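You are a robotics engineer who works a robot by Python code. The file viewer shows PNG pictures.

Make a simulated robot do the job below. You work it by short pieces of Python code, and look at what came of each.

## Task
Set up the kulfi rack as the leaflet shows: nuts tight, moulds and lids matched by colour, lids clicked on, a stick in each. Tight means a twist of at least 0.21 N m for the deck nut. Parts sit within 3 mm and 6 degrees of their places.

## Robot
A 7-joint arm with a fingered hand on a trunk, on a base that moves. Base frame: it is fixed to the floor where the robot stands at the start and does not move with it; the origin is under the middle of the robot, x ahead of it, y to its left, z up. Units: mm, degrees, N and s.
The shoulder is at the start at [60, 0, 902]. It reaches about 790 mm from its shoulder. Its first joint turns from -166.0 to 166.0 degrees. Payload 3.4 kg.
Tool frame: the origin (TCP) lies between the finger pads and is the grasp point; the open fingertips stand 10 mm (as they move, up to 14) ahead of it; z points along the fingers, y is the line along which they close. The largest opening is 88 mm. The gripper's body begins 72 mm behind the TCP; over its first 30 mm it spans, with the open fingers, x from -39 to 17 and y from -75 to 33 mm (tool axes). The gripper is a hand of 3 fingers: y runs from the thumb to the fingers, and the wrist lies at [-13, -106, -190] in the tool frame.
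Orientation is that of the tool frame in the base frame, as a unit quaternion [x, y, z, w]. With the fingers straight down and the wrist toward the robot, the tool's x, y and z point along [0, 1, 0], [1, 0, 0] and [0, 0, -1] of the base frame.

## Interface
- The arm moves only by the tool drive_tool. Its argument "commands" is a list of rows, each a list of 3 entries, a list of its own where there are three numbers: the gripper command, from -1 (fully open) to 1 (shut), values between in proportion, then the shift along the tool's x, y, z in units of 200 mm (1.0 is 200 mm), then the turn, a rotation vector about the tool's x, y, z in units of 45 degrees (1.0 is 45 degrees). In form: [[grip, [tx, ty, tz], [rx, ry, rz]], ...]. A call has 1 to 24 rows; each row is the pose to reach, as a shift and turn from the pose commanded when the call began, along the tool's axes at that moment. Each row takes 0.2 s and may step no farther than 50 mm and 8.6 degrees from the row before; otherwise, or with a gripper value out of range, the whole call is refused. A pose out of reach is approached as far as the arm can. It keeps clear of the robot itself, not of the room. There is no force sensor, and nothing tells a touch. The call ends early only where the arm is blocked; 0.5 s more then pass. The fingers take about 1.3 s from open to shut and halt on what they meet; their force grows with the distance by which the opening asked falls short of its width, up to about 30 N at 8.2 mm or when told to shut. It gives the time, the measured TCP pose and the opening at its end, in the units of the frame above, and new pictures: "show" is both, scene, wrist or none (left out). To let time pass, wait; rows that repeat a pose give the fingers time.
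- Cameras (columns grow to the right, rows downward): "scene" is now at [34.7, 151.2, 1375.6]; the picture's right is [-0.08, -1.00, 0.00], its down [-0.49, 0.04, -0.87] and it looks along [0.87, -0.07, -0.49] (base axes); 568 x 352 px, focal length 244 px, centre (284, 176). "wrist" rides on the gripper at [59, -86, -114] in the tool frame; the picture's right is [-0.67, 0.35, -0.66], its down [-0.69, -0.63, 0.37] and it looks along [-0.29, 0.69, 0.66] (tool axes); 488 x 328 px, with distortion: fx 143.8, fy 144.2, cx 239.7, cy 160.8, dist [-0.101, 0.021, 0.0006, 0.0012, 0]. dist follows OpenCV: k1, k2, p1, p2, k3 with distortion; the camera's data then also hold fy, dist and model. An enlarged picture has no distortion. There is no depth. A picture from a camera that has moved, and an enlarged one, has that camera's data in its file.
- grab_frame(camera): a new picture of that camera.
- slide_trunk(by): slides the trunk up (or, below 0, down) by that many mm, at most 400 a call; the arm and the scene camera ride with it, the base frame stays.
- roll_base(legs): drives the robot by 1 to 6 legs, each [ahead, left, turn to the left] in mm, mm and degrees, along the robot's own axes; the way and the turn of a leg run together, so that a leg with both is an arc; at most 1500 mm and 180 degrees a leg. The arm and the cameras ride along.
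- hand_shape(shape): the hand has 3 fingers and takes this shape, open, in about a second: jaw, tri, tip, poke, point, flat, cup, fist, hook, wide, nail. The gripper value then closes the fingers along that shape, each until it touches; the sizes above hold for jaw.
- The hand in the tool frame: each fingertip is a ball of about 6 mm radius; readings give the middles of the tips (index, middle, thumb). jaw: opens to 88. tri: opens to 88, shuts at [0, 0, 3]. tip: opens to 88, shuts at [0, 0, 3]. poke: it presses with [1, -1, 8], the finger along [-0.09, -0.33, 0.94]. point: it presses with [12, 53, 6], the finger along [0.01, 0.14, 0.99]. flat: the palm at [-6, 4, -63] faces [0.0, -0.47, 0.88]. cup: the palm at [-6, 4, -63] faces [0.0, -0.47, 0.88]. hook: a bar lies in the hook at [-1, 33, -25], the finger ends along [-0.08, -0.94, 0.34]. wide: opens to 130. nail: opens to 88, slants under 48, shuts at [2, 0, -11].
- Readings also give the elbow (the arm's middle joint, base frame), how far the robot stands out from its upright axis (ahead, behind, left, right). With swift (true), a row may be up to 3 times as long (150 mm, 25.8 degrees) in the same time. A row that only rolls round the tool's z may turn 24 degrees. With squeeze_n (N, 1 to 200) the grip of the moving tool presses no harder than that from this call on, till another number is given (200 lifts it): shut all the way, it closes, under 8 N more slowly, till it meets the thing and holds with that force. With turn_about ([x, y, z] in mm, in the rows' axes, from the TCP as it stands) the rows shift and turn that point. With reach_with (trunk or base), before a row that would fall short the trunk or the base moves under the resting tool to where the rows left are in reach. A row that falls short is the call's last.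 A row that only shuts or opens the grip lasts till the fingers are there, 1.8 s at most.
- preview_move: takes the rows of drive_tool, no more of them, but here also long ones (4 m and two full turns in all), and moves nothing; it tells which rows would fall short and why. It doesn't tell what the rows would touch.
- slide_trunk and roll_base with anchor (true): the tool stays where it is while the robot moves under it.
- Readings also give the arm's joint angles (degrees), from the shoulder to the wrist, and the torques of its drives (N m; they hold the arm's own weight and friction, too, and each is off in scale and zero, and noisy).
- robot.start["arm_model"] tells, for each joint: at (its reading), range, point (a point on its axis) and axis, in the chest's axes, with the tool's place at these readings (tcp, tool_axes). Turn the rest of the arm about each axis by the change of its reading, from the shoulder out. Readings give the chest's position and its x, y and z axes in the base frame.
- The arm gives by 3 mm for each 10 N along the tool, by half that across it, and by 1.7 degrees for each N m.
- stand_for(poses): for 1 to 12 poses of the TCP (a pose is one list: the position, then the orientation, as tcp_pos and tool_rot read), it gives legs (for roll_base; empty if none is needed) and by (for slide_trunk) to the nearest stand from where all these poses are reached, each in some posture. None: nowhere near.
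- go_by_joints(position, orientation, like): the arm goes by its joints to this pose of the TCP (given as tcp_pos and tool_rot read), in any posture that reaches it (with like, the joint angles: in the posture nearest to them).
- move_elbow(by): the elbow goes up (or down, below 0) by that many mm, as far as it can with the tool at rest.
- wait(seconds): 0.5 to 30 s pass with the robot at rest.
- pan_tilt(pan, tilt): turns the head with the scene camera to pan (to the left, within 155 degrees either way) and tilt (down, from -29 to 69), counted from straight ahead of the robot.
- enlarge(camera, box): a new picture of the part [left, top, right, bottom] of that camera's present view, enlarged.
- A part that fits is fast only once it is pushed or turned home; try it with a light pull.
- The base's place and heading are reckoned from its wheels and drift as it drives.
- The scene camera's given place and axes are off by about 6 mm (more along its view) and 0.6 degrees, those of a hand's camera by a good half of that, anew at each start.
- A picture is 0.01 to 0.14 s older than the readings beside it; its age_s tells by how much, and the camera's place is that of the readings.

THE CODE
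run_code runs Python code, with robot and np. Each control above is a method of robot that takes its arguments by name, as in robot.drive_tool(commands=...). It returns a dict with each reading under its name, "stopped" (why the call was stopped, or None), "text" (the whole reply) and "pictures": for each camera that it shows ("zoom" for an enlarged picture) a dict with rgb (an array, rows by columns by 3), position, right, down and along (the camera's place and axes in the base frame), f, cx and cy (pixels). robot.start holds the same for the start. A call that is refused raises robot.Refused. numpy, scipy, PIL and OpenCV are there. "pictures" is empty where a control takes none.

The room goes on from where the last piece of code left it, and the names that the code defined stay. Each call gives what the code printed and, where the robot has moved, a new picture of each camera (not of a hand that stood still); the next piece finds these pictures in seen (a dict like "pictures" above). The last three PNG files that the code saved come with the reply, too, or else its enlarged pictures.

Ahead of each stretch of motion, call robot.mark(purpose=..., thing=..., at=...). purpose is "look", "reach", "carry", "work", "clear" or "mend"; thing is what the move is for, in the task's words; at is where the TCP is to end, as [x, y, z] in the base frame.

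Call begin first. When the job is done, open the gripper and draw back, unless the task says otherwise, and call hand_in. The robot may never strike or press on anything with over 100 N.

Request:
begin()

```text
The code runs in /workdir/runs/start0.
time: 0.0
tcp_pos: [417.0, 207.9, 1050.7]
tool_rot: [0.707, 0.707, 0.0, 0.0]
grip_width: 87.6
shape: jaw
fingertips: [[5.4, 49.6, 1.1], [-8.1, 50.4, 3.9], [-0.1, -50.3, 0.8]]
joint angles: [-36.9, -4.2, 0.8, 86.2, -23.2, 68.9, 40.5]
joint torques: [-0.72, -4.76, 0.06, -5.59, -0.37, -0.31, 0.03]
elbow: [70.3, 7.7, 1163.1]
trunk travel left (down, up): [-375.0, 215.0]
robot x, y, heading: [0.7, 3.0, -0.1]
stands out: [480.0, 245.0, 286.0, 236.0]
chest position: [-0.2, 0.5, 901.8]
chest axes: [[1.0, 0.0, 0.0005], [0.0, 1.0, -0.0008], [-0.0005, 0.0008, 1.0]]
head pan, tilt: [-4.7, 29.3]
at 0 s; pictures: scene, wrist
```

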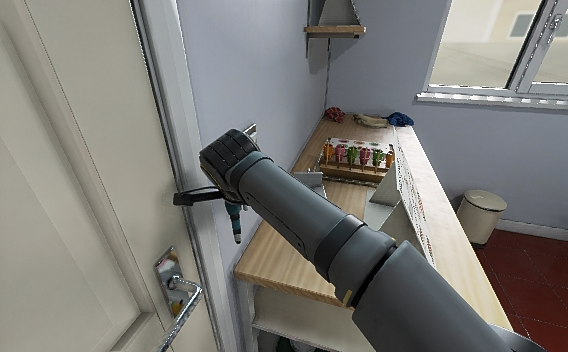

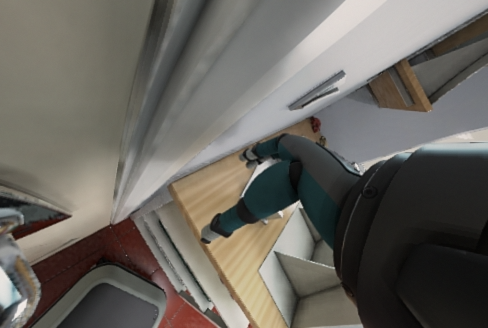

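```python
import json
from PIL import Image
print({k:v for k,v in robot.start.items() if k not in('pictures','text')})
for c,p in robot.start['pictures'].items():
    print(c,{k:v for k,v in p.items() if k!='rgb'})
r=robot.enlarge(camera='scene',box=[290,110,440,230])
Image.fromarray(r['pictures']['zoom']['rgb']).save('a.png')
print(r['text'], r['pictures']['zoom']['rgb'].shape)
r=robot.enlarge(camera='scene',box=[280,90,568,330])
Image.fromarray(r['pictures']['zoom']['rgb']).save('b.png')
```

```text
{'stopped': None, 'time': 0.0, 'tcp_pos': [417.0, 207.9, 1050.7], 'tool_rot': [0.707, 0.707, 0.0, 0.0], 'grip_width': 87.6, 'shape': 'jaw', 'fingertips': [[5.4, 49.6, 1.1], [-8.1, 50.4, 3.9], [-0.1, -50.3, 0.8]], 'joint angles': [-36.9, -4.2, 0.8, 86.2, -23.2, 68.9, 40.5], 'joint torques': [-0.72, -4.76, 0.06, -5.59, -0.37, -0.31, 0.03], 'elbow': [70.3, 7.7, 1163.1], 'trunk travel left (down, up)': [-375.0, 215.0], 'robot x, y, heading': [0.7, 3.0, -0.1], 'stands out': [480.0, 245.0, 286.0, 236.0], 'chest position': [-0.2, 0.5, 901.8], 'chest axes': [[1.0, 0.0, 0.0005], [0.0, 1.0, -0.0008], [-0.0005, 0.0008, 1.0]], 'head pan, tilt': [-4.7, 29.3], 'arm_model': {'at': [-36.93, -4.24, 0.83, 86.19, -23.21, 68.95, 40.53], 'range': [[-164.0, 164.0], [-84.0, 118.0], [-147.0, 147.0], [2.0, 147.0], [-164.0, 164.0], [-115.0, 115.0], [-172.0, 172.0]], 'point': [[60.4, -0.6, -153.2], [60.5, -0.7, 0.3], [55.9, -4.3, 78.2], [72.2, 8.4, 262.5], [146.2, 65.8, 310.4], [311.6, 193.8, 340.0], [353.7, 193.9, 284.0]], 'axis': [[-0.0005, 0.0008, -1.0], [-0.6009, 0.7993, 0.001], [-0.0586, -0.0453, 0.9973], [-0.6124, 0.7905, -0.0001], [0.7827, 0.6064, 0.1401], [-0.5192, 0.7604, -0.3903], [0.6015, 0.0006, -0.7989]], 'slides': [False, False, False, False, False, False, False], 'tcp': [417.4, 206.7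, 150.1], 'tool_axes': [[0.0, 1.0, 0.0008], [1.0, 0.0, -0.0005], [-0.0005, 0.0008, -1.0]]}}
scene {'position': array([  34.7,  151.2, 1375.6]), 'right': array([-8.280e-02, -9.966e-01,  7.000e-04]), 'down': array([-0.4877,  0.0399, -0.8721]), 'along': array([ 0.8691, -0.0726, -0.4893]), 'f': 243.8, 'cx': 284.0, 'cy': 176.0, 'age_s': 0.026}
wrist {'position': array([ 330.3,  266.3, 1163.6]), 'right': array([ 0.3478, -0.6691,  0.6567]), 'down': array([-0.629 , -0.686 , -0.3657]), 'along': array([ 0.6952, -0.2859, -0.6595]), 'f': 143.8, 'cx': 239.7, 'cy': 160.8, 'fy': 144.2, 'dist': array([-0.101 ,  0.021 ,  0.0006,  0.0012,  0.    ]), 'model': 'radial', 'age_s': 0.055}
2.93 times; it has an f, cx and cy of its own (352, 568, 3)
at 0 s; pictures: a.png, b.png
```

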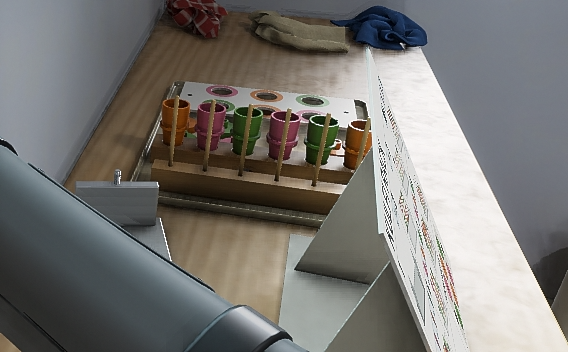

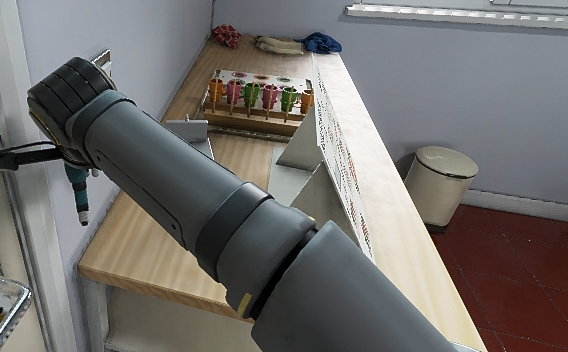

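```python
robot.mark(purpose='look',thing='worktop and floor',at=[417,208,1051])
S0=robot.start['pictures']['scene']
r=robot.pan_tilt(pan=-50,tilt=40)
print(r['text'])
S1=r['pictures']['scene']
def up(p,name,k=2):
    im=Image.fromarray(p['rgb']); im.resize((im.width*k,im.height*k),Image.LANCZOS).save(name)
up(S1,'a.png'); up(S0,'b.png')
def ray(p,u,v):
    x=(u-p['cx'])/p['f']; y=(v-p['cy'])/p.get('fy',p['f'])
    if 'dist' in p and p['dist'] is not None and np.any(p['dist']):
        import cv2
        K=np.array([[p['f'],0,p['cx']],[0,p['fy'],p['cy']],[0,0,1.]])
        x,y=cv2.undistortPointsIter(np.array([[[u,v]]],float),K,np.array(p['dist']),None,None,(3,100,1e-9))[0,0]
    d=x*np.array(p['right'])+y*np.array(p['down'])+np.array(p['along'])
    return np.array(p['position'],float),d/np.linalg.norm(d)
def onz(p,u,v,z):
    o,d=ray(p,u,v); return o+d*(z-o[2])/d[2]
```

```text
time: 1.5
tcp_pos: [417.4, 207.7, 1050.4]
tool_rot: [0.707, 0.707, 0.0, 0.001]
grip_width: 87.6
shape: jaw
fingertips: [[5.4, 49.6, 1.1], [-8.1, 50.4, 3.9], [-0.1, -50.3, 0.8]]
joint angles: [-36.9, -4.2, 0.8, 86.3, -23.3, 68.9, 40.5]
joint torques: [-0.38, -4.87, 0.13, -5.54, -0.38, -0.37, 0.01]
elbow: [70.3, 7.7, 1163.1]
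trunk travel left (down, up): [-375.0, 215.0]
robot x, y, heading: [0.7, 3.0, -0.1]
stands out: [480.0, 245.0, 285.0, 236.0]
chest position: [-0.2, 0.5, 901.8]
chest axes: [[1.0, 0.0, 0.0006], [0.0, 1.0, -0.0008], [-0.0006, 0.0008, 1.0]]
head pan, tilt: [-49.9, 40.0]
at 2 s; pictures: scene, wrist, a.png, b.png
```

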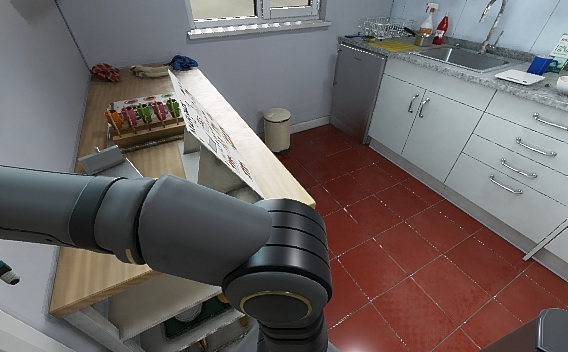

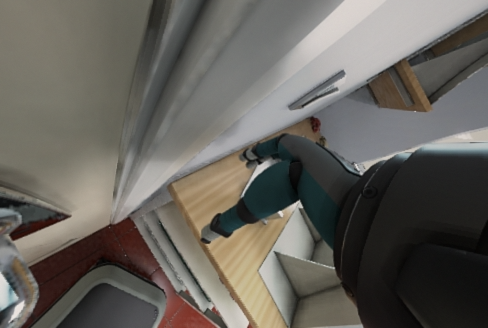

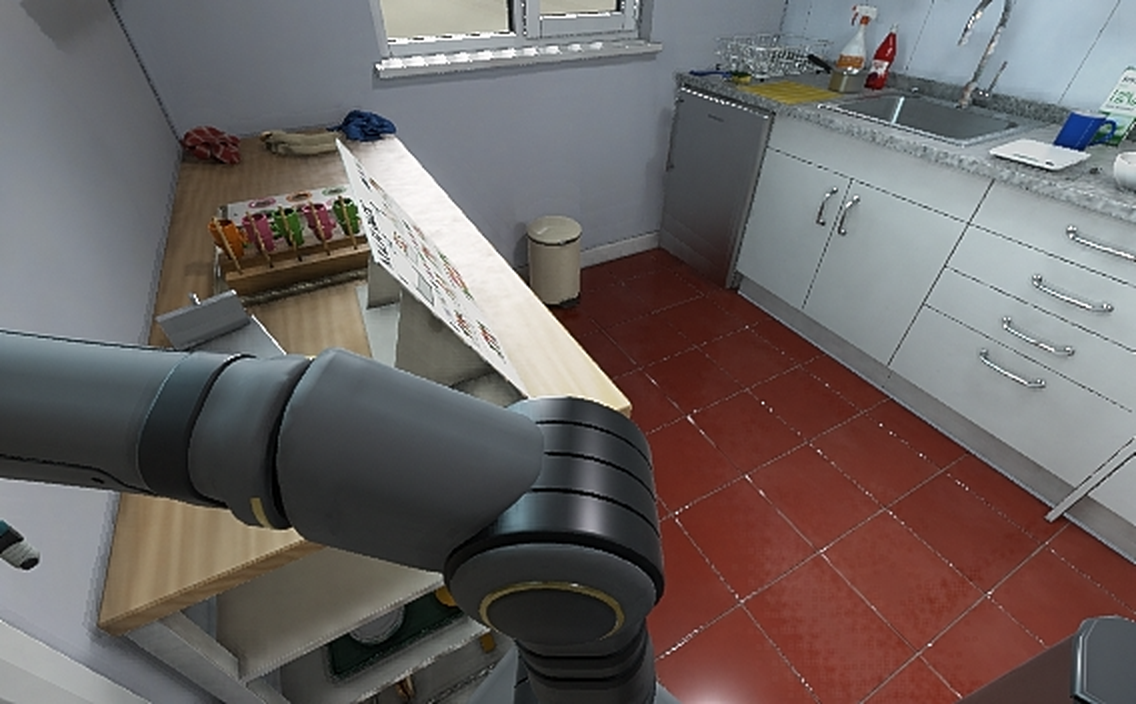

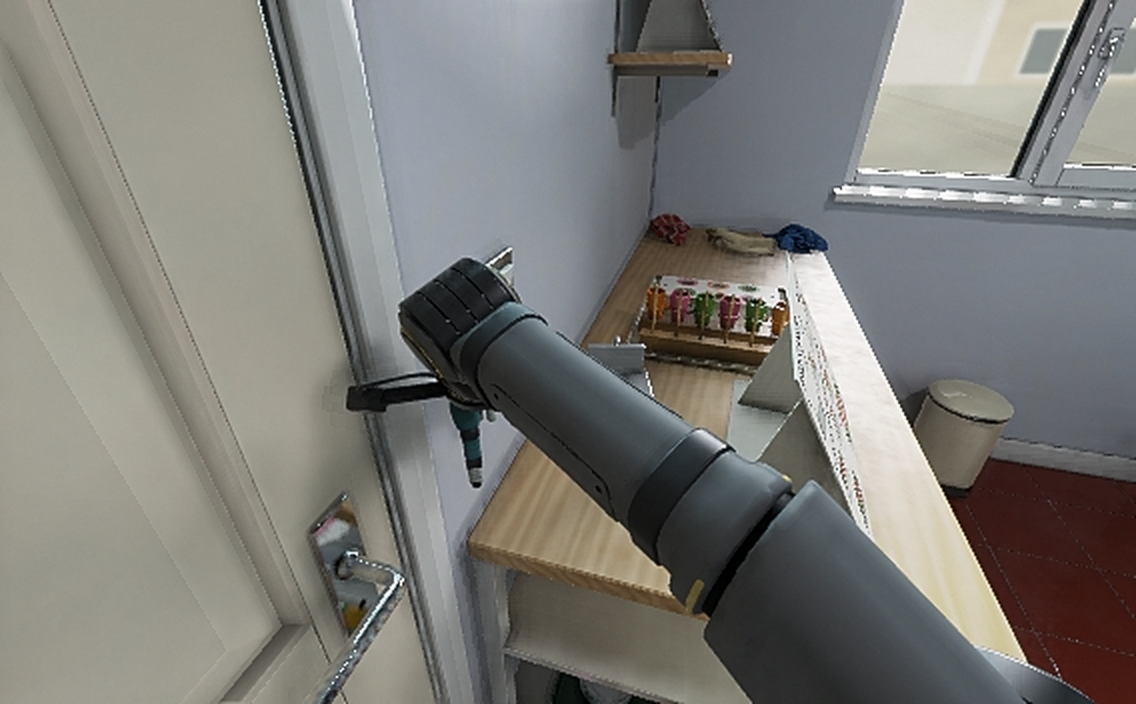

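```python
print(S1['position'],S0['position'])
def tri(*obs):
    A=np.zeros((3,3));b=np.zeros(3);R=[]
    for p,u,v in obs:
        o,d=ray(p,u,v);M=np.eye(3)-np.outer(d,d);A+=M;b+=M@o;R.append((o,M))
    X=np.linalg.solve(A,b)
    return X,[round(float(np.linalg.norm(M@(X-o))),1) for o,M in R]
np.set_printoptions(precision=1,suppress=True)
print('corner',tri((S0,234.5,271),(S1,49,313),(robot.start['pictures']['wrist'],168,185)))
print('farright',tri((S0,412,126),(S1,198,68)))
for n,(u,v) in dict(bin=(280,154),fr=(368,145),cab=(528,258),wall=(330,125)).items(): print(n,onz(S1,u,v,0))
for z in (750,800,850,900):
    print(z,onz(S1,49,313,z),onz(S1,316,204,z),onz(S1,198,68,z),onz(S1,90,75,z),'tray',onz(S1,122,150,z),onz(S1,183,137,z), 'leaf',onz(S1,262,196,z))
```

```text
[  -3.2   90.6 1358.3] [  34.7  151.2 1375.6]
corner (array([451. , 240.2, 869.5]), [6.5, 8.2, 11.5])
farright (array([ 2021.7, -1145.3,   709.5]), [0.5, 0.5])
bin [ 1282.2 -1378.4     0. ]
fr [  698.7 -2078.6     0. ]
cab [ -625.3 -1516.4     0. ]
wall [ 1221.5 -2192.3     0. ]
750 [562.6 266.4 750. ] [ 284. -421.  750.] [ 1894.  -1067.2   750. ] [2377.2 -429.5  750. ] tray [1130.5 -138.6  750. ] [1021.4 -375.5  750. ] leaf [ 452.1 -330.2  750. ]
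800 [516.1 252.  800. ] [ 260.4 -378.9  800. ] [1738.1 -972.   800. ] [2181.6 -386.8  800. ] tray [1037.3 -119.7  800. ] [ 937.2 -337.2  800. ] leaf [ 414.6 -295.6  800. ]
850 [469.6 237.5 850. ] [ 236.7 -336.9  850. ] [1582.1 -876.9  850. ] [1985.9 -344.   850. ] tray [ 944.1 -100.9  850. ] [ 853.  -298.9  850. ] leaf [ 377.2 -261.   850. ]
900 [423.1 223.1 900. ] [ 213.1 -294.8  900. ] [1426.2 -781.7  900. ] [1790.2 -301.3  900. ] tray [850.9 -82.1 900. ] [ 768.7 -260.6  900. ] leaf [ 339.8 -226.4  900. ]
at 2 s; pictures: none, as the robot has not moved
```

```python
robot.mark(purpose='look',thing='floor on the way',at=[417,208,1051])
r=robot.pan_tilt(pan=-115,tilt=48)
S2=r['pictures']['scene']; up(S2,'a.png'); print(S2['position'])
```

```text
[ -95.8   84.1 1346.3]
at 3 s; pictures: scene, wrist, a.png
```

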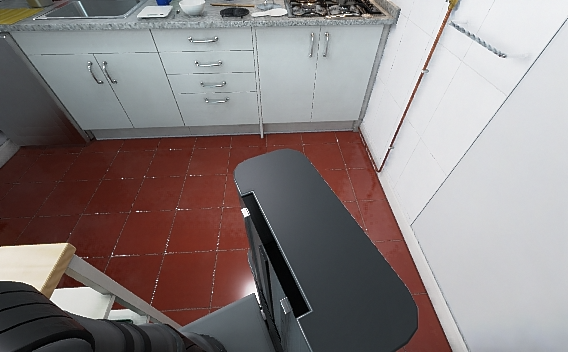

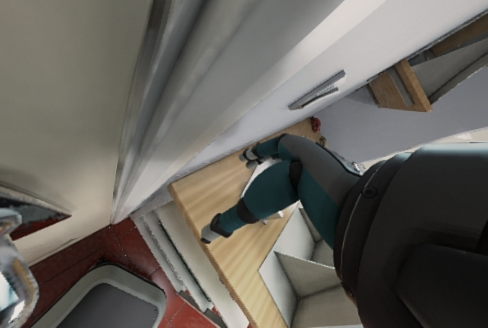

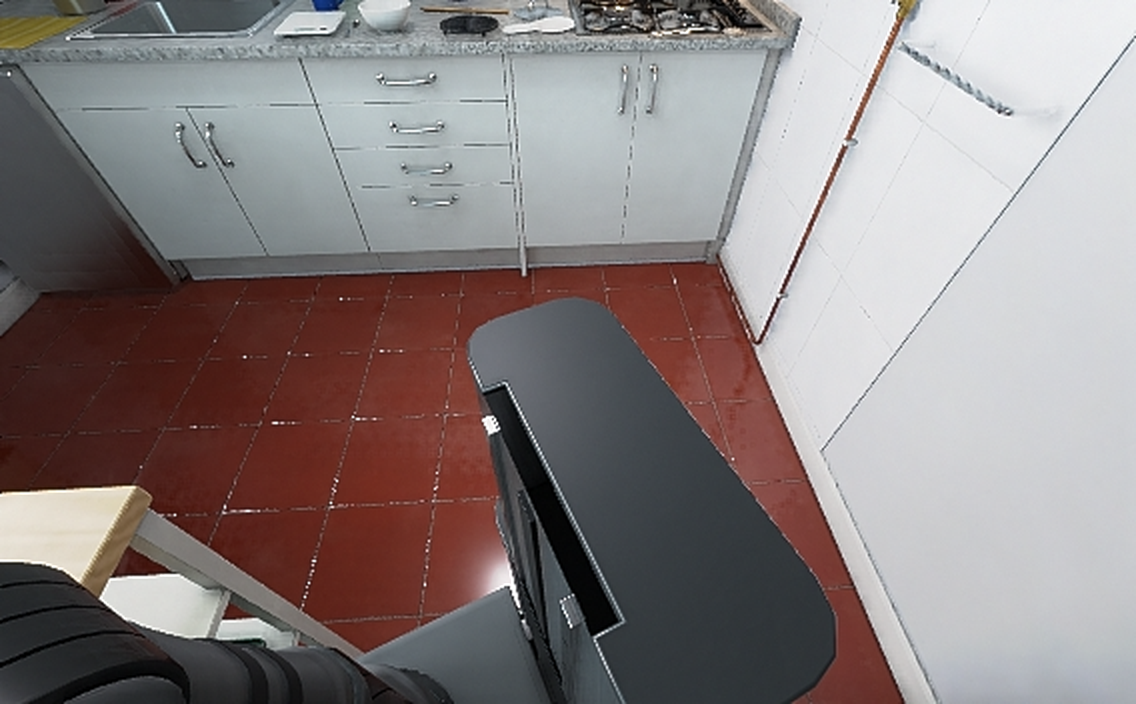

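```python
print('corner',tri((S1,316,204),(S2,68,243)))
for z in (850,870): print(onz(S2,68,243,z))
U=np.array([0.927,-0.375,0]);N=np.array([-0.375,-0.927,0]);C0=np.array([232,-328,0])
for u,v in [(380,174),(452,350),(360,131),(95,140),(262,137)]:
    P=onz(S2,u,v,0);print(P,(P-C0)@U,(P-C0)@N)
a=onz(S2,360,131,0);b=onz(S2,95,140,0);print(np.degrees(np.arctan2(*(b-a)[1::-1])))
a=onz(S2,380,174,0);b=onz(S2,452,350,0);print(np.degrees(np.arctan2(*(b-a)[1::-1])))
```

```text
corner (array([ 261.2, -383.2,  799.4]), [2.9, 2.9])
[ 229.  -343.4  850. ]
[ 215.9 -326.2  870. ]
[-1268.8  -729.7     0. ] -1240.6235880132704 935.1917281576896
[-848.2  265.8    0. ] -1224.0414964797415 -145.34492467369284
[-1452.  -1218.5     0. ] -1227.170440024644 1457.026980307375
[  684.2 -2082.6     0. ] 1077.1679516372096 1456.9599774670687
[ -629.6 -1511.2     0. ] -354.9608175788016 1419.953584819424
-22.023179954711317
67.095952712387
at 3 s; pictures: none, as the robot has not moved
```

```python
robot.mark(purpose='look',thing='leaflet and rack parts',at=[400,-550,1051])
robot.pan_tilt(pan=-8,tilt=30)
r=robot.roll_base(legs=[[-364,-554,0],[432,-883,68]])
print(r['text'])
S3=r['pictures']['scene']; up(S3,'a.png')
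```

```text
time: 14.0
tcp_pos: [414.8, -555.7, 1051.1]
tool_rot: [0.201, 0.98, 0.001, 0.001]
grip_width: 87.7
shape: jaw
fingertips: [[5.4, 49.6, 1.1], [-8.1, 50.4, 3.9], [-0.1, -50.3, 0.8]]
joint angles: [-36.9, -4.2, 0.9, 86.1, -23.3, 69.0, 40.5]
joint torques: [-0.57, -4.83, 0.3, -5.7, -0.46, -0.35, 0.03]
elbow: [464.0, -949.5, 1164.5]
trunk travel left (down, up): [-375.0, 215.0]
robot x, y, heading: [444.5, -1020.8, 66.9]
stands out: [480.0, 277.0, 286.0, 279.0]
chest position: [441.3, -1020.0, 901.4]
chest axes: [[0.3937, 0.9192, 0.0007], [-0.9192, 0.3937, -0.001], [-0.0012, -0.0002, 1.0]]
head pan, tilt: [-8.0, 29.9]
cut short: leg 2
at 14 s; pictures: scene, wrist, a.png
```

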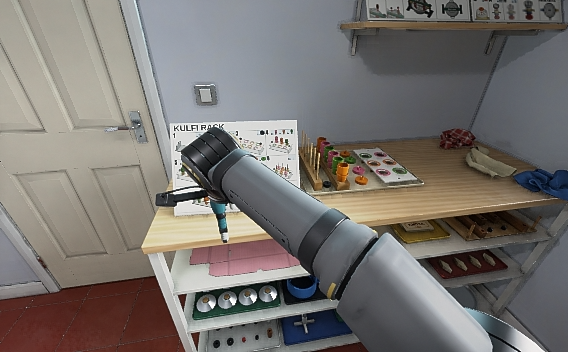

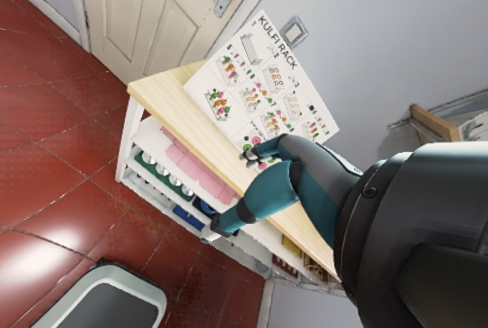

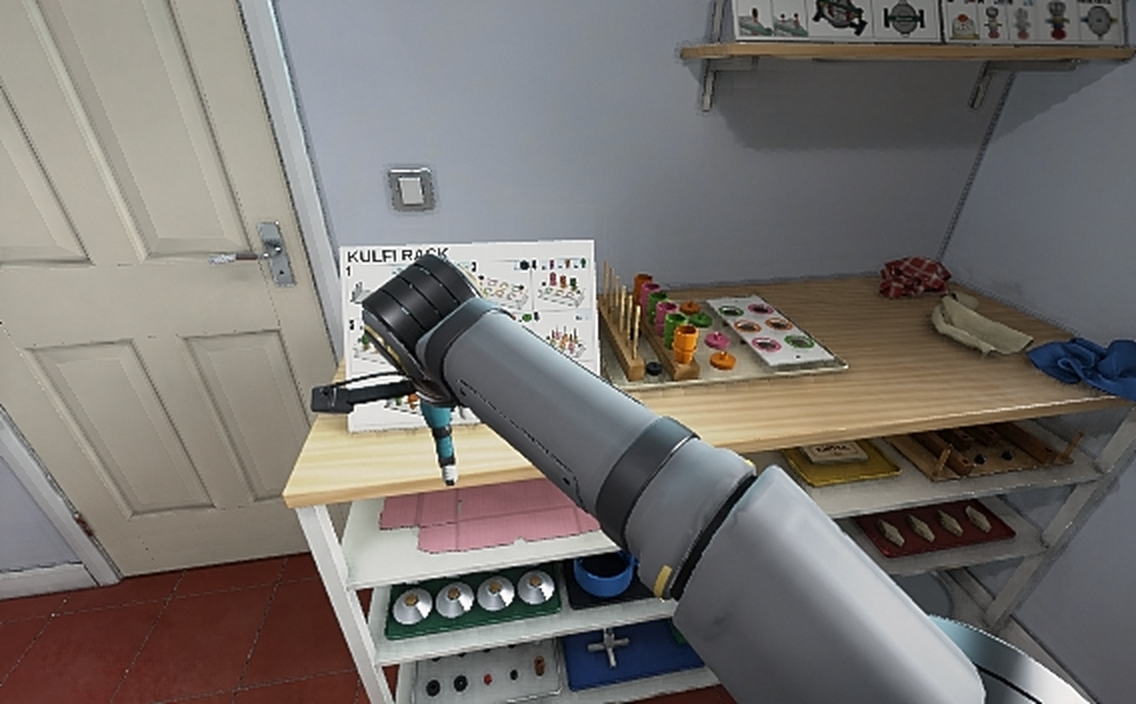

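```python
print(r['stopped'])
W3=seen['wrist']
def zoom(cam,box,name=None,k=2):
    r=robot.enlarge(camera=cam,box=[int(b) for b in box]); p=r['pictures']['zoom']
    if name: up(p,name,k)
    return p
z=zoom('wrist',[180,5,345,175],'a.png')
z=zoom('scene',[215,115,305,185],'b.png')
z=zoom('scene',[295,120,430,205],'c.png')
```

```text
None
at 14 s; pictures: a.png, b.png, c.png
```

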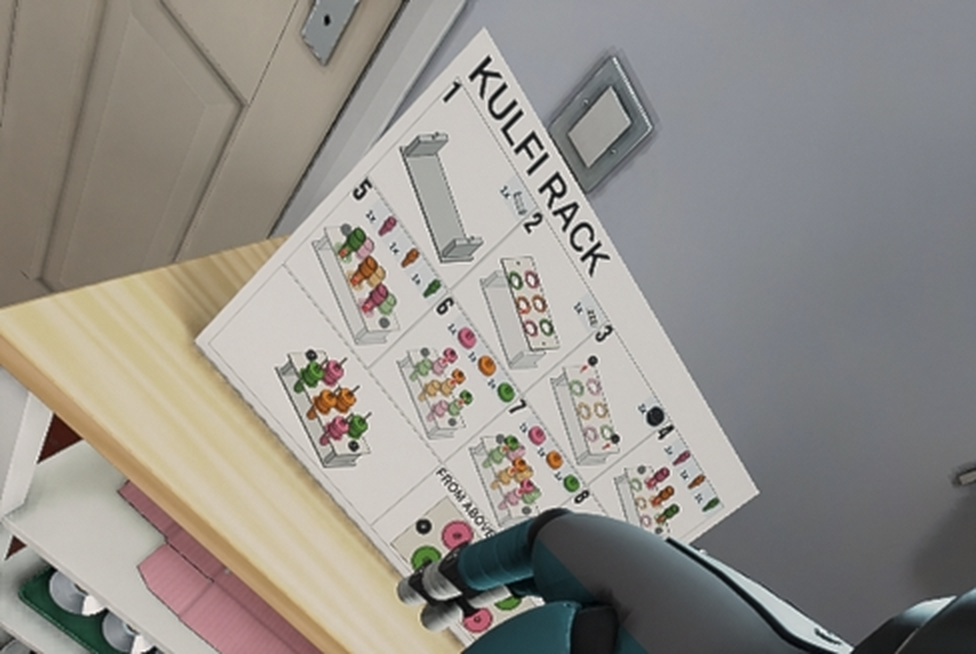

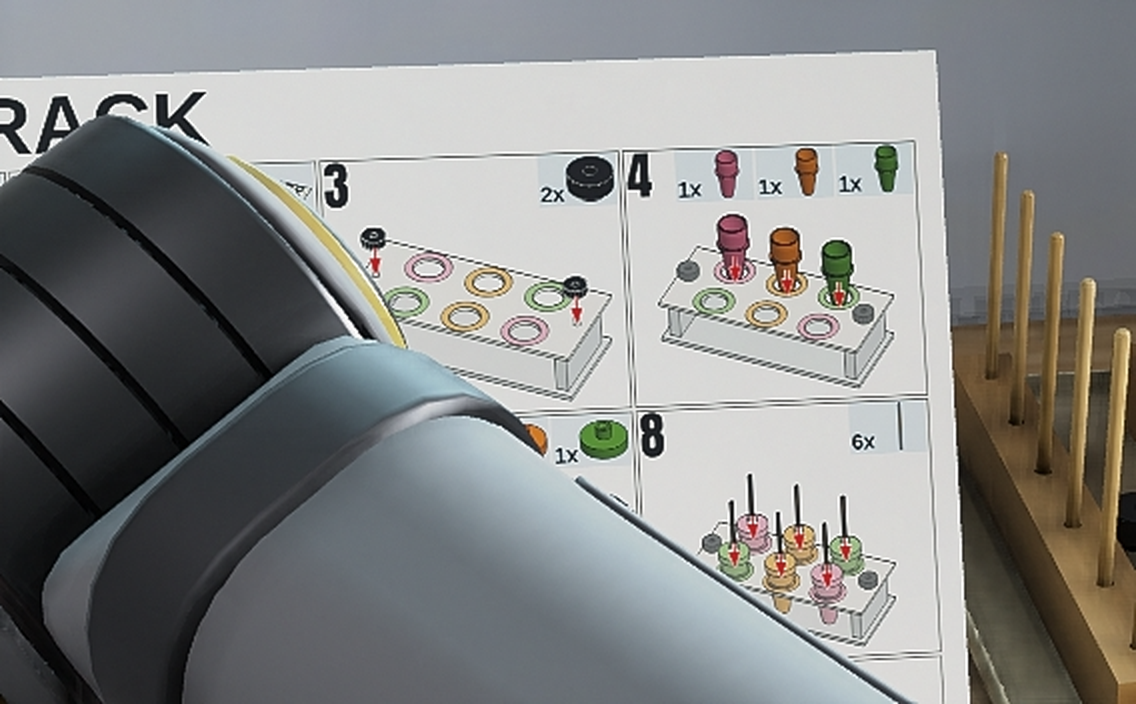

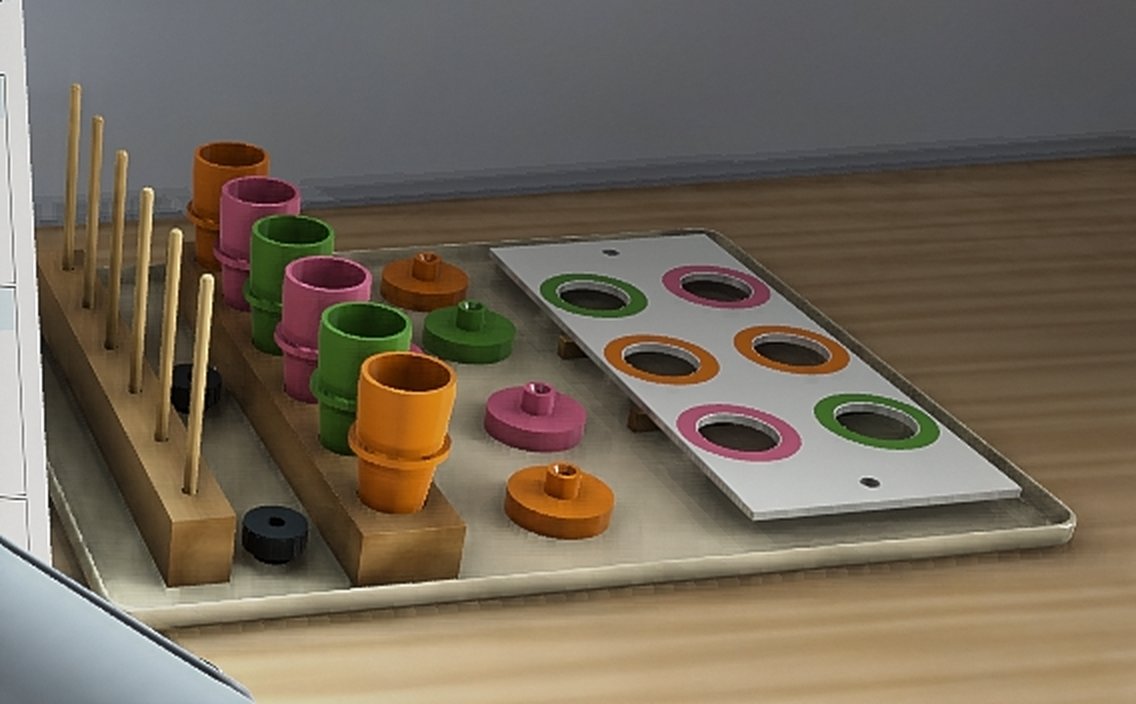

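```python
def zrot(box,name,ang):
    p=zoom('wrist',box)
    im=Image.fromarray(p['rgb']); im=im.resize((im.width*2,im.height*2),Image.LANCZOS).rotate(ang,expand=True,resample=Image.BICUBIC); im.save(name)
zrot([235,25,315,85],'a.png',55)
zrot([205,55,285,120],'b.png',55)
zrot([225,95,305,160],'c.png',55)
```

```text
at 14 s; pictures: a.png, b.png, c.png
```

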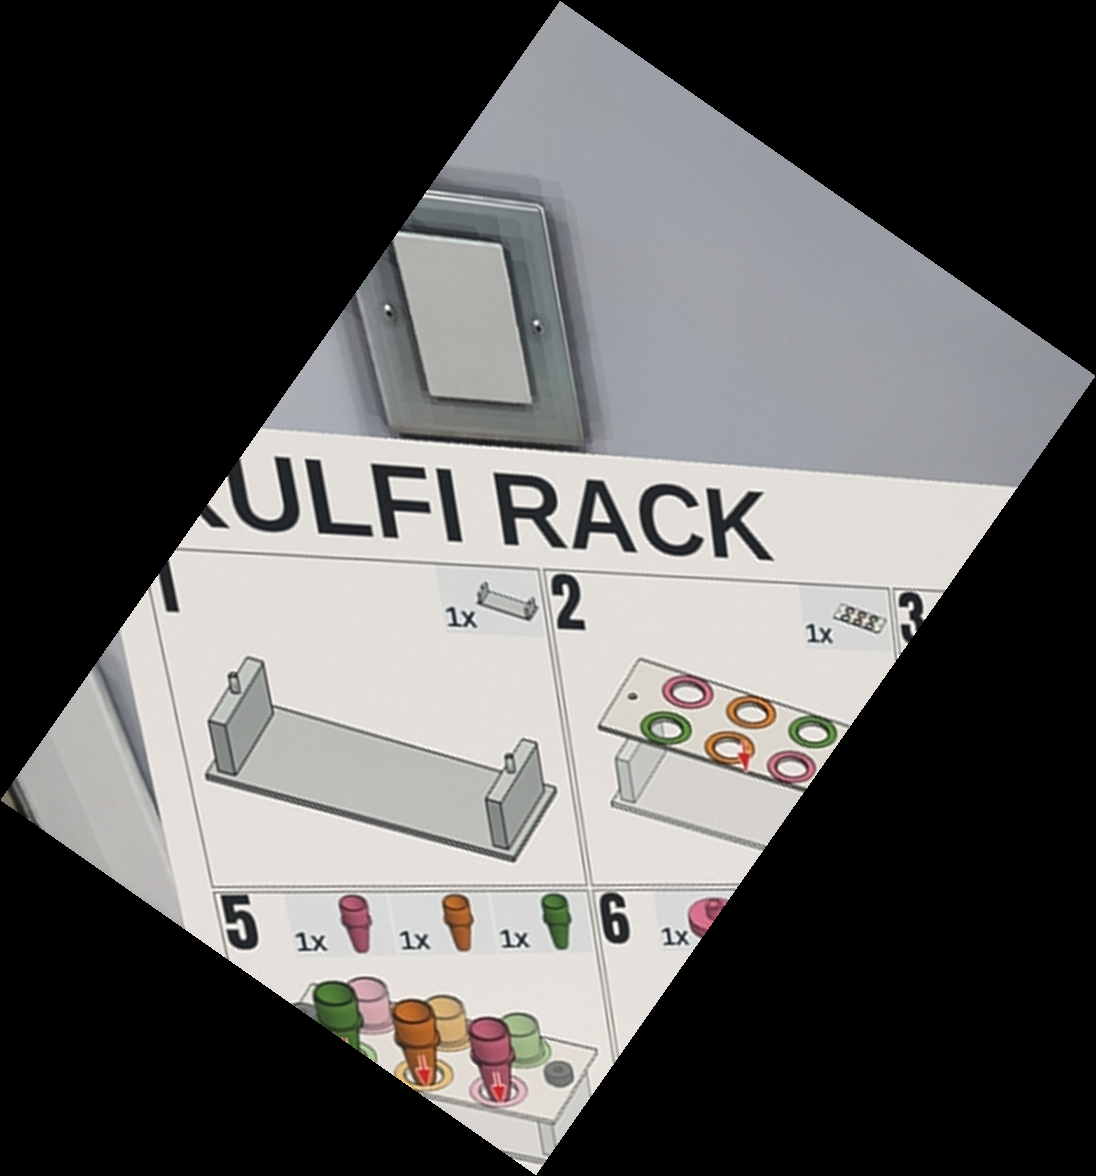

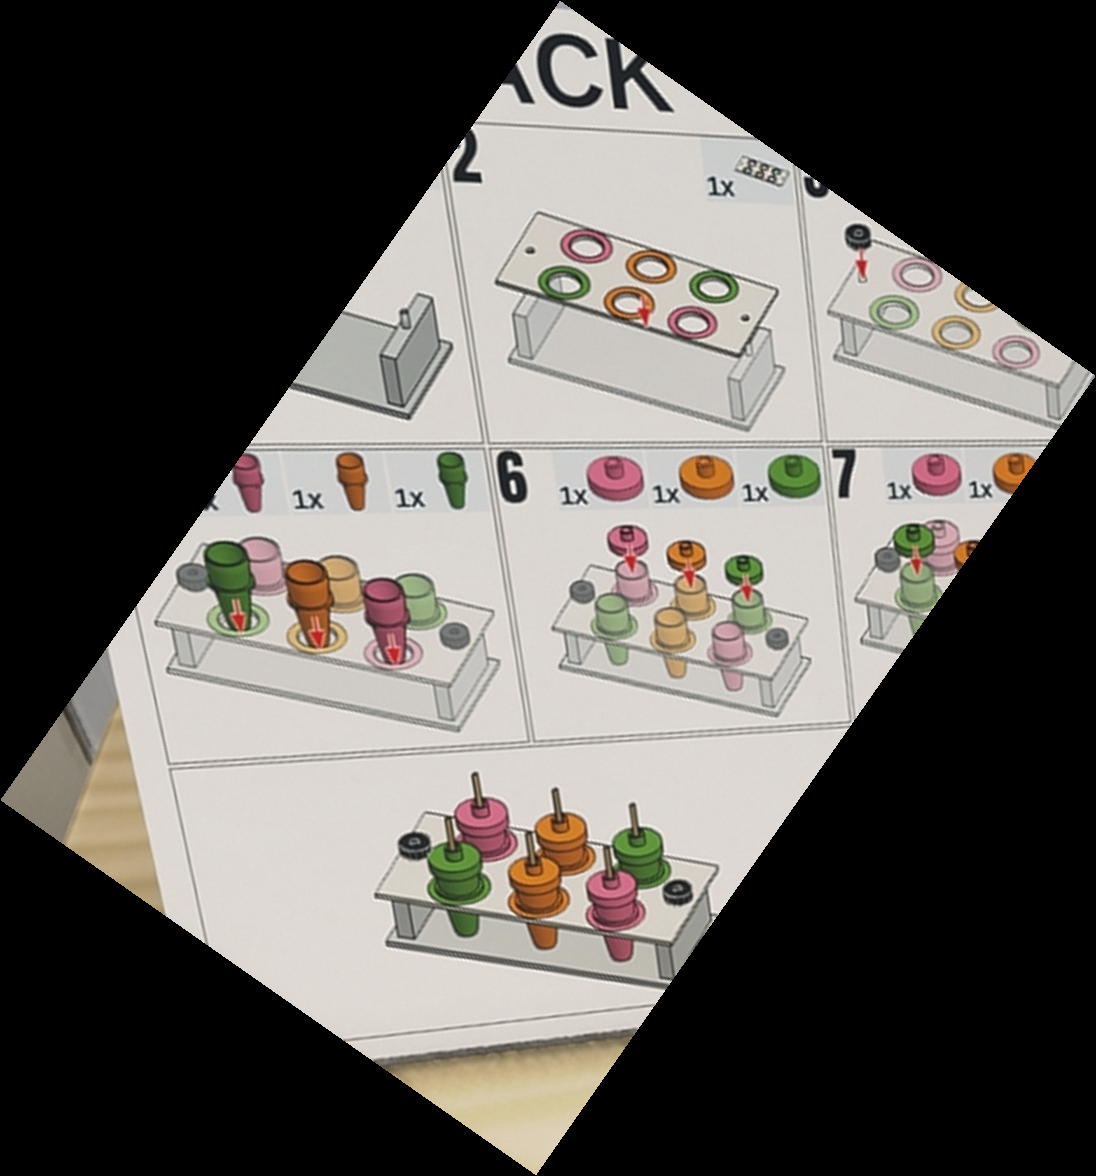

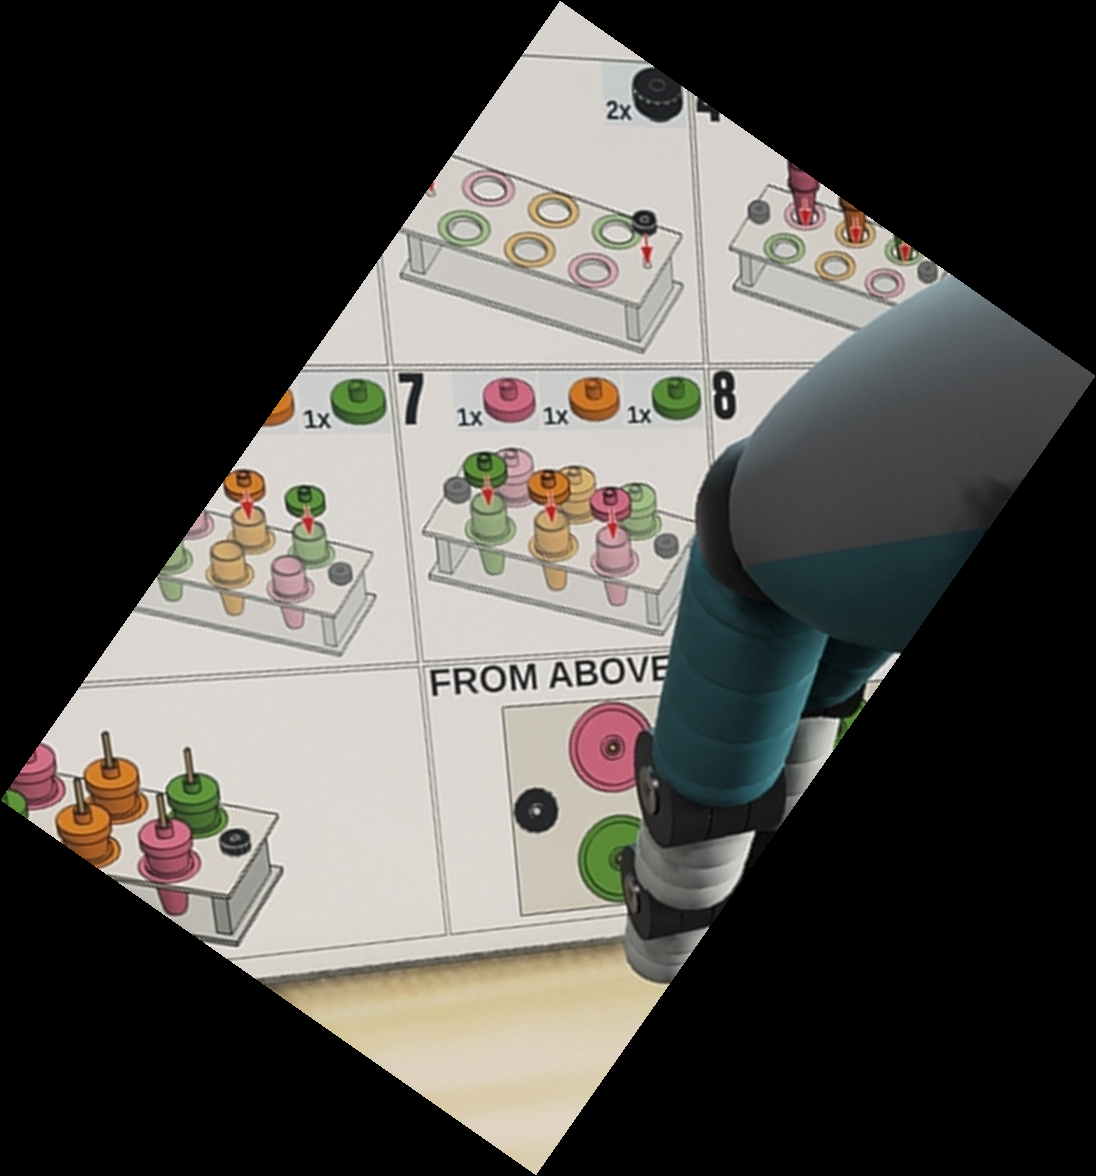

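```python
def T(P): 
    P=np.array(P);return np.array([(P-C0)@U,(P-C0)@N,P[2]])
def show(n,*o):
    X,e=tri(*o);print(n,X,'tab',T(X),e);return X
show('leafTR',(S3,297,120),(S0,394.5,126),(S1,168,70))
show('leafTL',(S3,170,123),(W3,262,12))
show('leafTR',(S3,297,120),(W3,332,133))
show('leafBL',(S3,174.5,216),(W3,186,94))
show('corner',(S3,142,247),(S1,316,204),(S2,68,243),(W3,128,85))
show('stud',(S0,309,170),(S1,98,148))
show('orange far',(S3,321.5,138.5),(S0,328,144.5),(S1,113,111))
for z in (850,860):
  for u,v in [(142,247),(560,200),(423,183),(300,195),(379,147)]:
    print(z,T(onz(S3,u,v,z)))
print(T(onz(S0,309,170,930)),T(onz(S1,98,148,930)))
print(T(onz(S0,323,186,860)),T(onz(S0,326,198,860)),T(onz(S1,125,158,860)),T(onz(S1,143,176,860)))
```

```text
leafTR [ 770.5 -273.5 1130.1] tab [ 478.7 -252.5 1130.1] [2.3, 3.6, 4.8]
leafTL [ 411.9  -29.7 1114.4] tab [  54.9 -344.  1114.4] [2.1, 2.1]
leafTR [ 802.8 -238.6 1104.1] tab [ 495.6 -296.9 1104.1] [15.1, 15.1]
leafBL [ 334.8 -467.  1046.2] tab [ 147.4   90.3 1046.2] [1.5, 1.5]
corner [ 229.4 -324.3  867.9] tab [ -3.8  -2.5 867.9] [12.7, 2.0, 12.2, 3.0]
stud [992.5 -42.9 864.6] tab [ 598.1 -549.5  864.6] [2.5, 2.5]
orange far [1003.8 -132.7  974.3] tab [ 642.2 -470.4  974.3] [0.6, 11.5, 11.7]
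850 [-11.4 -36.8 850. ]
850 [1434.   -39.3  850. ]
850 [1011.5 -228.5  850. ]
850 [ 492.4 -223.   850. ]
850 [1017.6 -607.8  850. ]
860 [ -5.3 -26.1 860. ]
860 [1412.6  -28.6  860. ]
860 [ 998.1 -214.1  860. ]
860 [ 488.9 -208.7  860. ]
860 [1004.1 -586.2  860. ]
[ 470.8 -526.7  930. ] [ 473.7 -516.5  930. ]
[ 483.3 -468.3  860. ] [ 401.8 -443.7  860. ] [ 495.6 -465.8  860. ] [ 359.7 -417.8  860. ]
at 14 s; pictures: none, as the robot has not moved
```

```python
W0=robot.start['pictures']['wrist']
def crop(p,box,name,k):
    im=Image.fromarray(p['rgb']).crop(box); im.resize((im.width*k,im.height*k),Image.BICUBIC).save(name)
crop(W0,(160,110,350,330),'a.png',5)
crop(S1,(60,60,280,220),'b.png',5)
for z in (872,878):
    print(z,'corner',T(onz(S0,234.5,271,z)),T(onz(S1,49,313,z)),T(onz(W0,168,185,z)),T(onz(S1,316,204,z)),T(onz(S2,68,243,z)),T(onz(S3,142,247,z)))
    print(T(onz(S0,323,184.3,z)),T(onz(S0,326.4,198.7,z)),T(onz(S1,125,158,z)),T(onz(S1,143,176,z)))
```

```text
872 corner [  -3.9 -610.5  872. ] [  -8.4 -599.8  872. ] [ -21.5 -614.4  872. ] [ -8.8  -6.8 872. ] [-17.4   3.3 872. ] [  2.1 -13.2 872. ]
[ 476.4 -468.2  872. ] [ 380.  -439.9  872. ] [ 474.6 -461.8  872. ] [ 342. -415.  872.]
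878 corner [  -8.2 -607.6  878. ] [ -12.9 -596.1  878. ] [ -23.7 -613.9  878. ] [-13.4 -10.4 878. ] [-23.   -0.1 878. ] [  5.7  -6.8 878. ]
[ 466.4 -467.   878. ] [ 371.1 -439.1  878. ] [ 464.2 -459.8  878. ] [ 333.2 -413.5  878. ]
at 14 s; pictures: a.png, b.png
```

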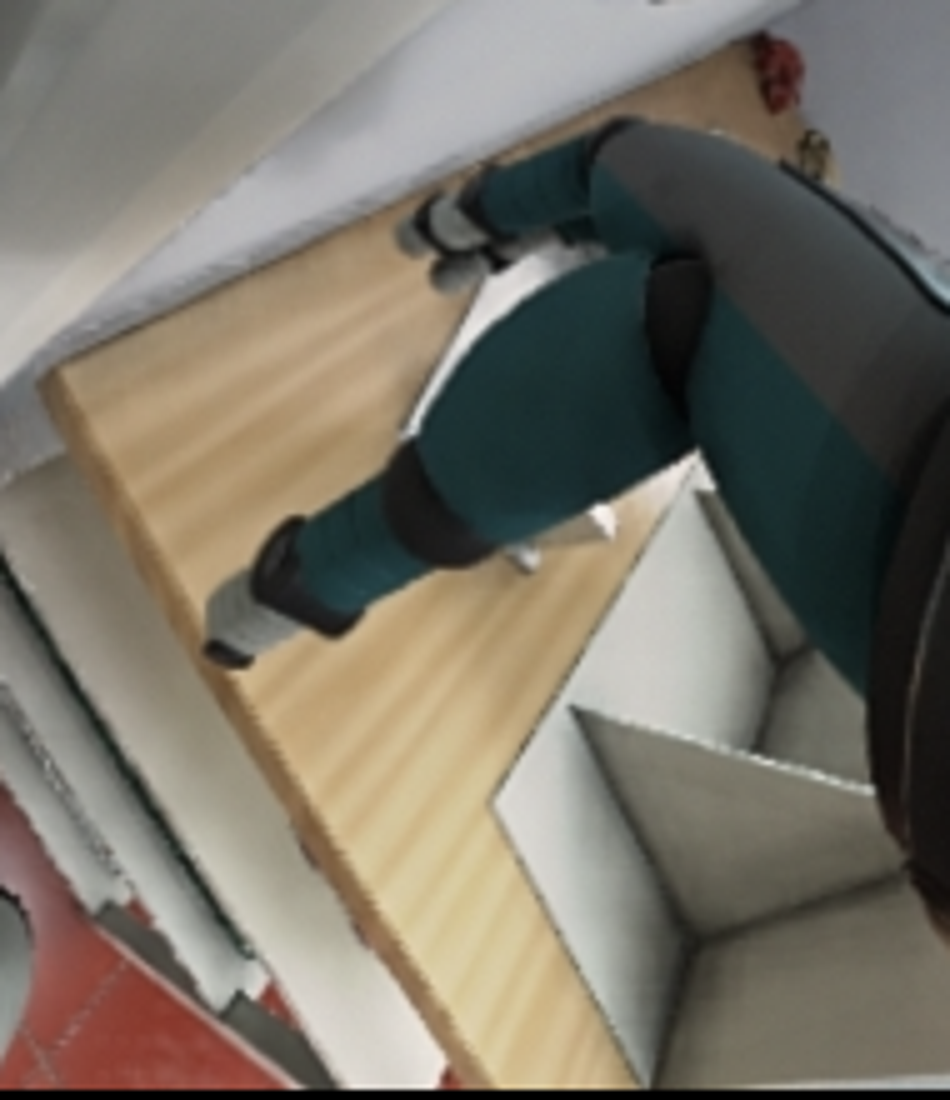

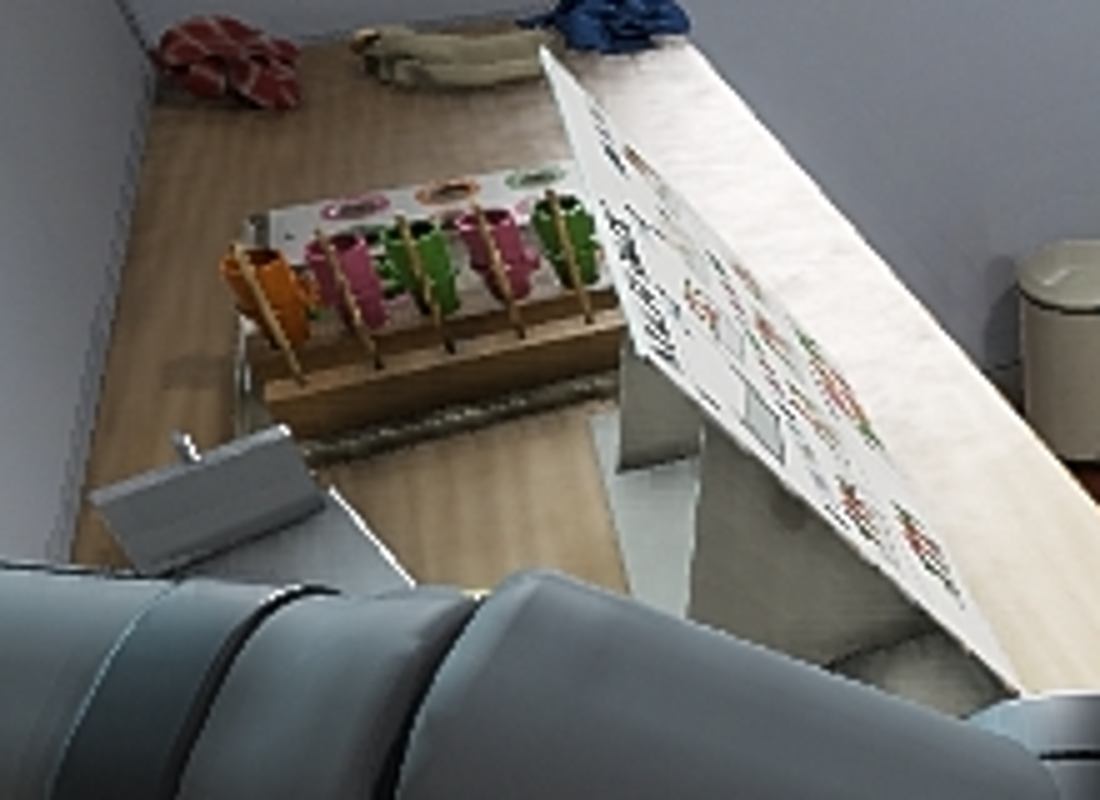

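```python
from scipy.spatial.transform import Rotation as Rot
def Wd(u,n,z): return C0+u*U+n*N+np.array([0,0,z])
def Rdown(yaw):  # yaw: world heading of tool y (wrist -> fingers)
    a=np.radians(yaw); y=np.array([np.cos(a),np.sin(a),0]); z=np.array([0,0,-1.]); return np.column_stack([np.cross(y,z),y,z])
def q(R): return Rot.from_matrix(R).as_quat().tolist()
z=872
for n,(p,u,v) in dict(footBL=(W0,259,270),footBR=(W0,299,201),baseBL=(W0,240,196),baseBR=(W0,257,166),baseFL=(W0,282,216),leafBL=(S1,262,196),leafBL3=(S3,174.5,216),leafBLw=(W3,186,94),footBR1=(S1,178,143)).items():
    print(n,T(onz(p,u,v,z)))
for n,(u,v) in dict(trayFR=(424,183),trayFL=(308,195),trayBR=(379,146.5)).items(): print(n,T(onz(S3,u,v,882)))
for name,poses in dict(rackfront=[(450,-505,950,68),(235,-435,950,68)],rackend=[(450,-505,950,-22),(235,-435,950,-22)],both=[(450,-505,950,68),(235,-435,950,68),(800,-400,900,68)]).items():
    try:
        r=robot.stand_for(poses=[list(Wd(u,n,z))+q(Rdown(y)) for u,n,z,y in poses]);print(name,r['text'])
    except Exception as e: print(name,e)
```

```text
footBL [  62.  -325.7  872. ]
footBR [ 407.8 -312.3  872. ]
baseBL [ 130.6 -502.3  872. ]
baseBR [ 265.6 -541.2  872. ]
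baseFL [ 252.  -350.4  872. ]
leafBL [  88.5 -124.5  872. ]
leafBL3 [  60.2 -138.5  872. ]
leafBLw [  81.1 -115.6  872. ]
footBR1 [ 488.7 -285.9  872. ]
trayFR [ 972.5 -181.9  882. ]
trayFL [ 509.4 -172.8  882. ]
trayBR [ 977.6 -544.7  882. ]
rackfront legs: None
by: None
rackend legs: None
by: None
both legs: None
by: None
at 14 s; pictures: scene, wrist
```

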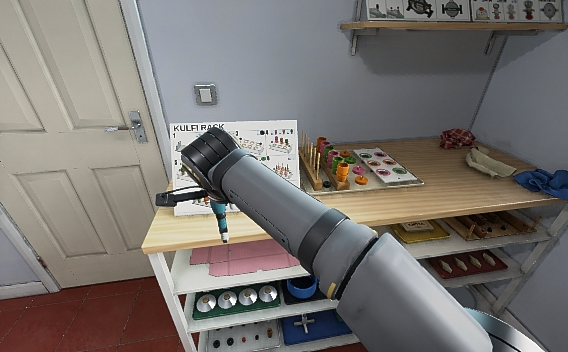

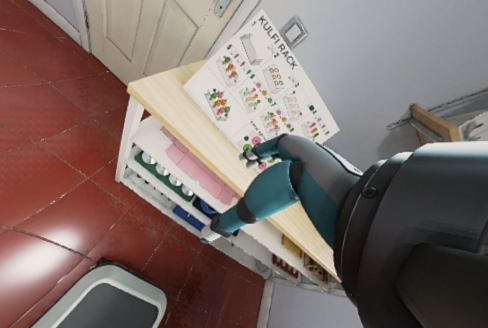

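```python
Zc=zoom('scene',[295,120,430,205])
def on2(p,u,v,z,k=2): return T(onz(p,(u+.5)/k-.5,(v+.5)/k-.5,z))
for zz in (890,900):
    P=[on2(Zc,u,v,zz) for u,v in [(489,248),(709,235),(1021,494),(752,516),(611,253),(870,482),(594,294),(716,286),(661,359),(791,349),(739,431),(877,420)]]
    print(zz,np.array(P)[:,:2].tolist().__repr__()[:0],np.array(P)[:,:2])
print('moulds',[on2(Zc,u,v,970) for u,v in [(231,155),(260,191),(292,230),(328,273),(366,321),(407,372)]])
print('sticks',[on2(Zc,u,v,900) for u,v in [(68,268),(89,306),(111,348),(135,391),(161,439),(190,492)]])
for n in (-200,-350,-420,-460,-500,-540):
    r=robot.stand_for(poses=[list(Wd(700,n,950))+q(Rdown(68))]);print(n,r['text'].replace('\n',' '))
for u in (150,250,350,450):
    r=robot.stand_for(poses=[list(Wd(u,-440,950))+q(Rdown(-22))]);print('u',u,r['text'].replace('\n',' '))
```

```text
890  [[ 819.3 -508. ]
 [ 957.7 -505.5]
 [ 951.9 -197.7]
 [ 816.7 -199.2]
 [ 887.5 -489.8]
 [ 888.  -219.2]
 [ 852.2 -437.8]
 [ 925.7 -436.9]
 [ 851.1 -355.8]
 [ 925.5 -355.9]
 [ 851.9 -275.7]
 [ 926.1 -275.4]]
900  [[ 808.8 -486.7]
 [ 944.4 -484.2]
 [ 938.7 -182.8]
 [ 806.2 -184.2]
 [ 875.5 -468.8]
 [ 876.1 -203.8]
 [ 841.  -417.9]
 [ 913.  -417.1]
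 [ 839.9 -337.6]
 [ 912.8 -337.7]
 [ 840.7 -259.1]
 [ 913.4 -258.9]]
moulds [array([ 645.8, -479.2,  970. ]), array([ 645.7, -426.6,  970. ]), array([ 645.9, -374.2,  970. ]), array([ 646.5, -321.3,  970. ]), array([ 646.1, -267.7,  970. ]), array([ 646., -216.,  970.])]
sticks [array([ 561.1, -497.7,  900. ]), array([ 561.3, -446.8,  900. ]), array([ 560.8, -395. ,  900. ]), array([ 561.1, -346. ,  900. ]), array([ 561. , -295.7,  900. ]), array([ 561.1, -244.9,  900. ])]
-200 legs: [[225.0, -150.0, 0.0]] by: 0.0
-350 legs: [[300.0, -150.0, 0.0]] by: 200.0
-420 legs: [[300.0, -225.0, 0.0]] by: 200.0
-460 legs: None by: None
-500 legs: None by: None
-540 legs: None by: None
u 150 legs: [[675.0, 750.0, 0.0]] by: 100.0
u 250 legs: [[750.0, 750.0, 0.0]] by: 200.0
u 350 legs: [[900.0, 750.0, 0.0]] by: 200.0
u 450 legs: None by: None
at 14 s; pictures: scene, wrist, 021_zoom.png
```

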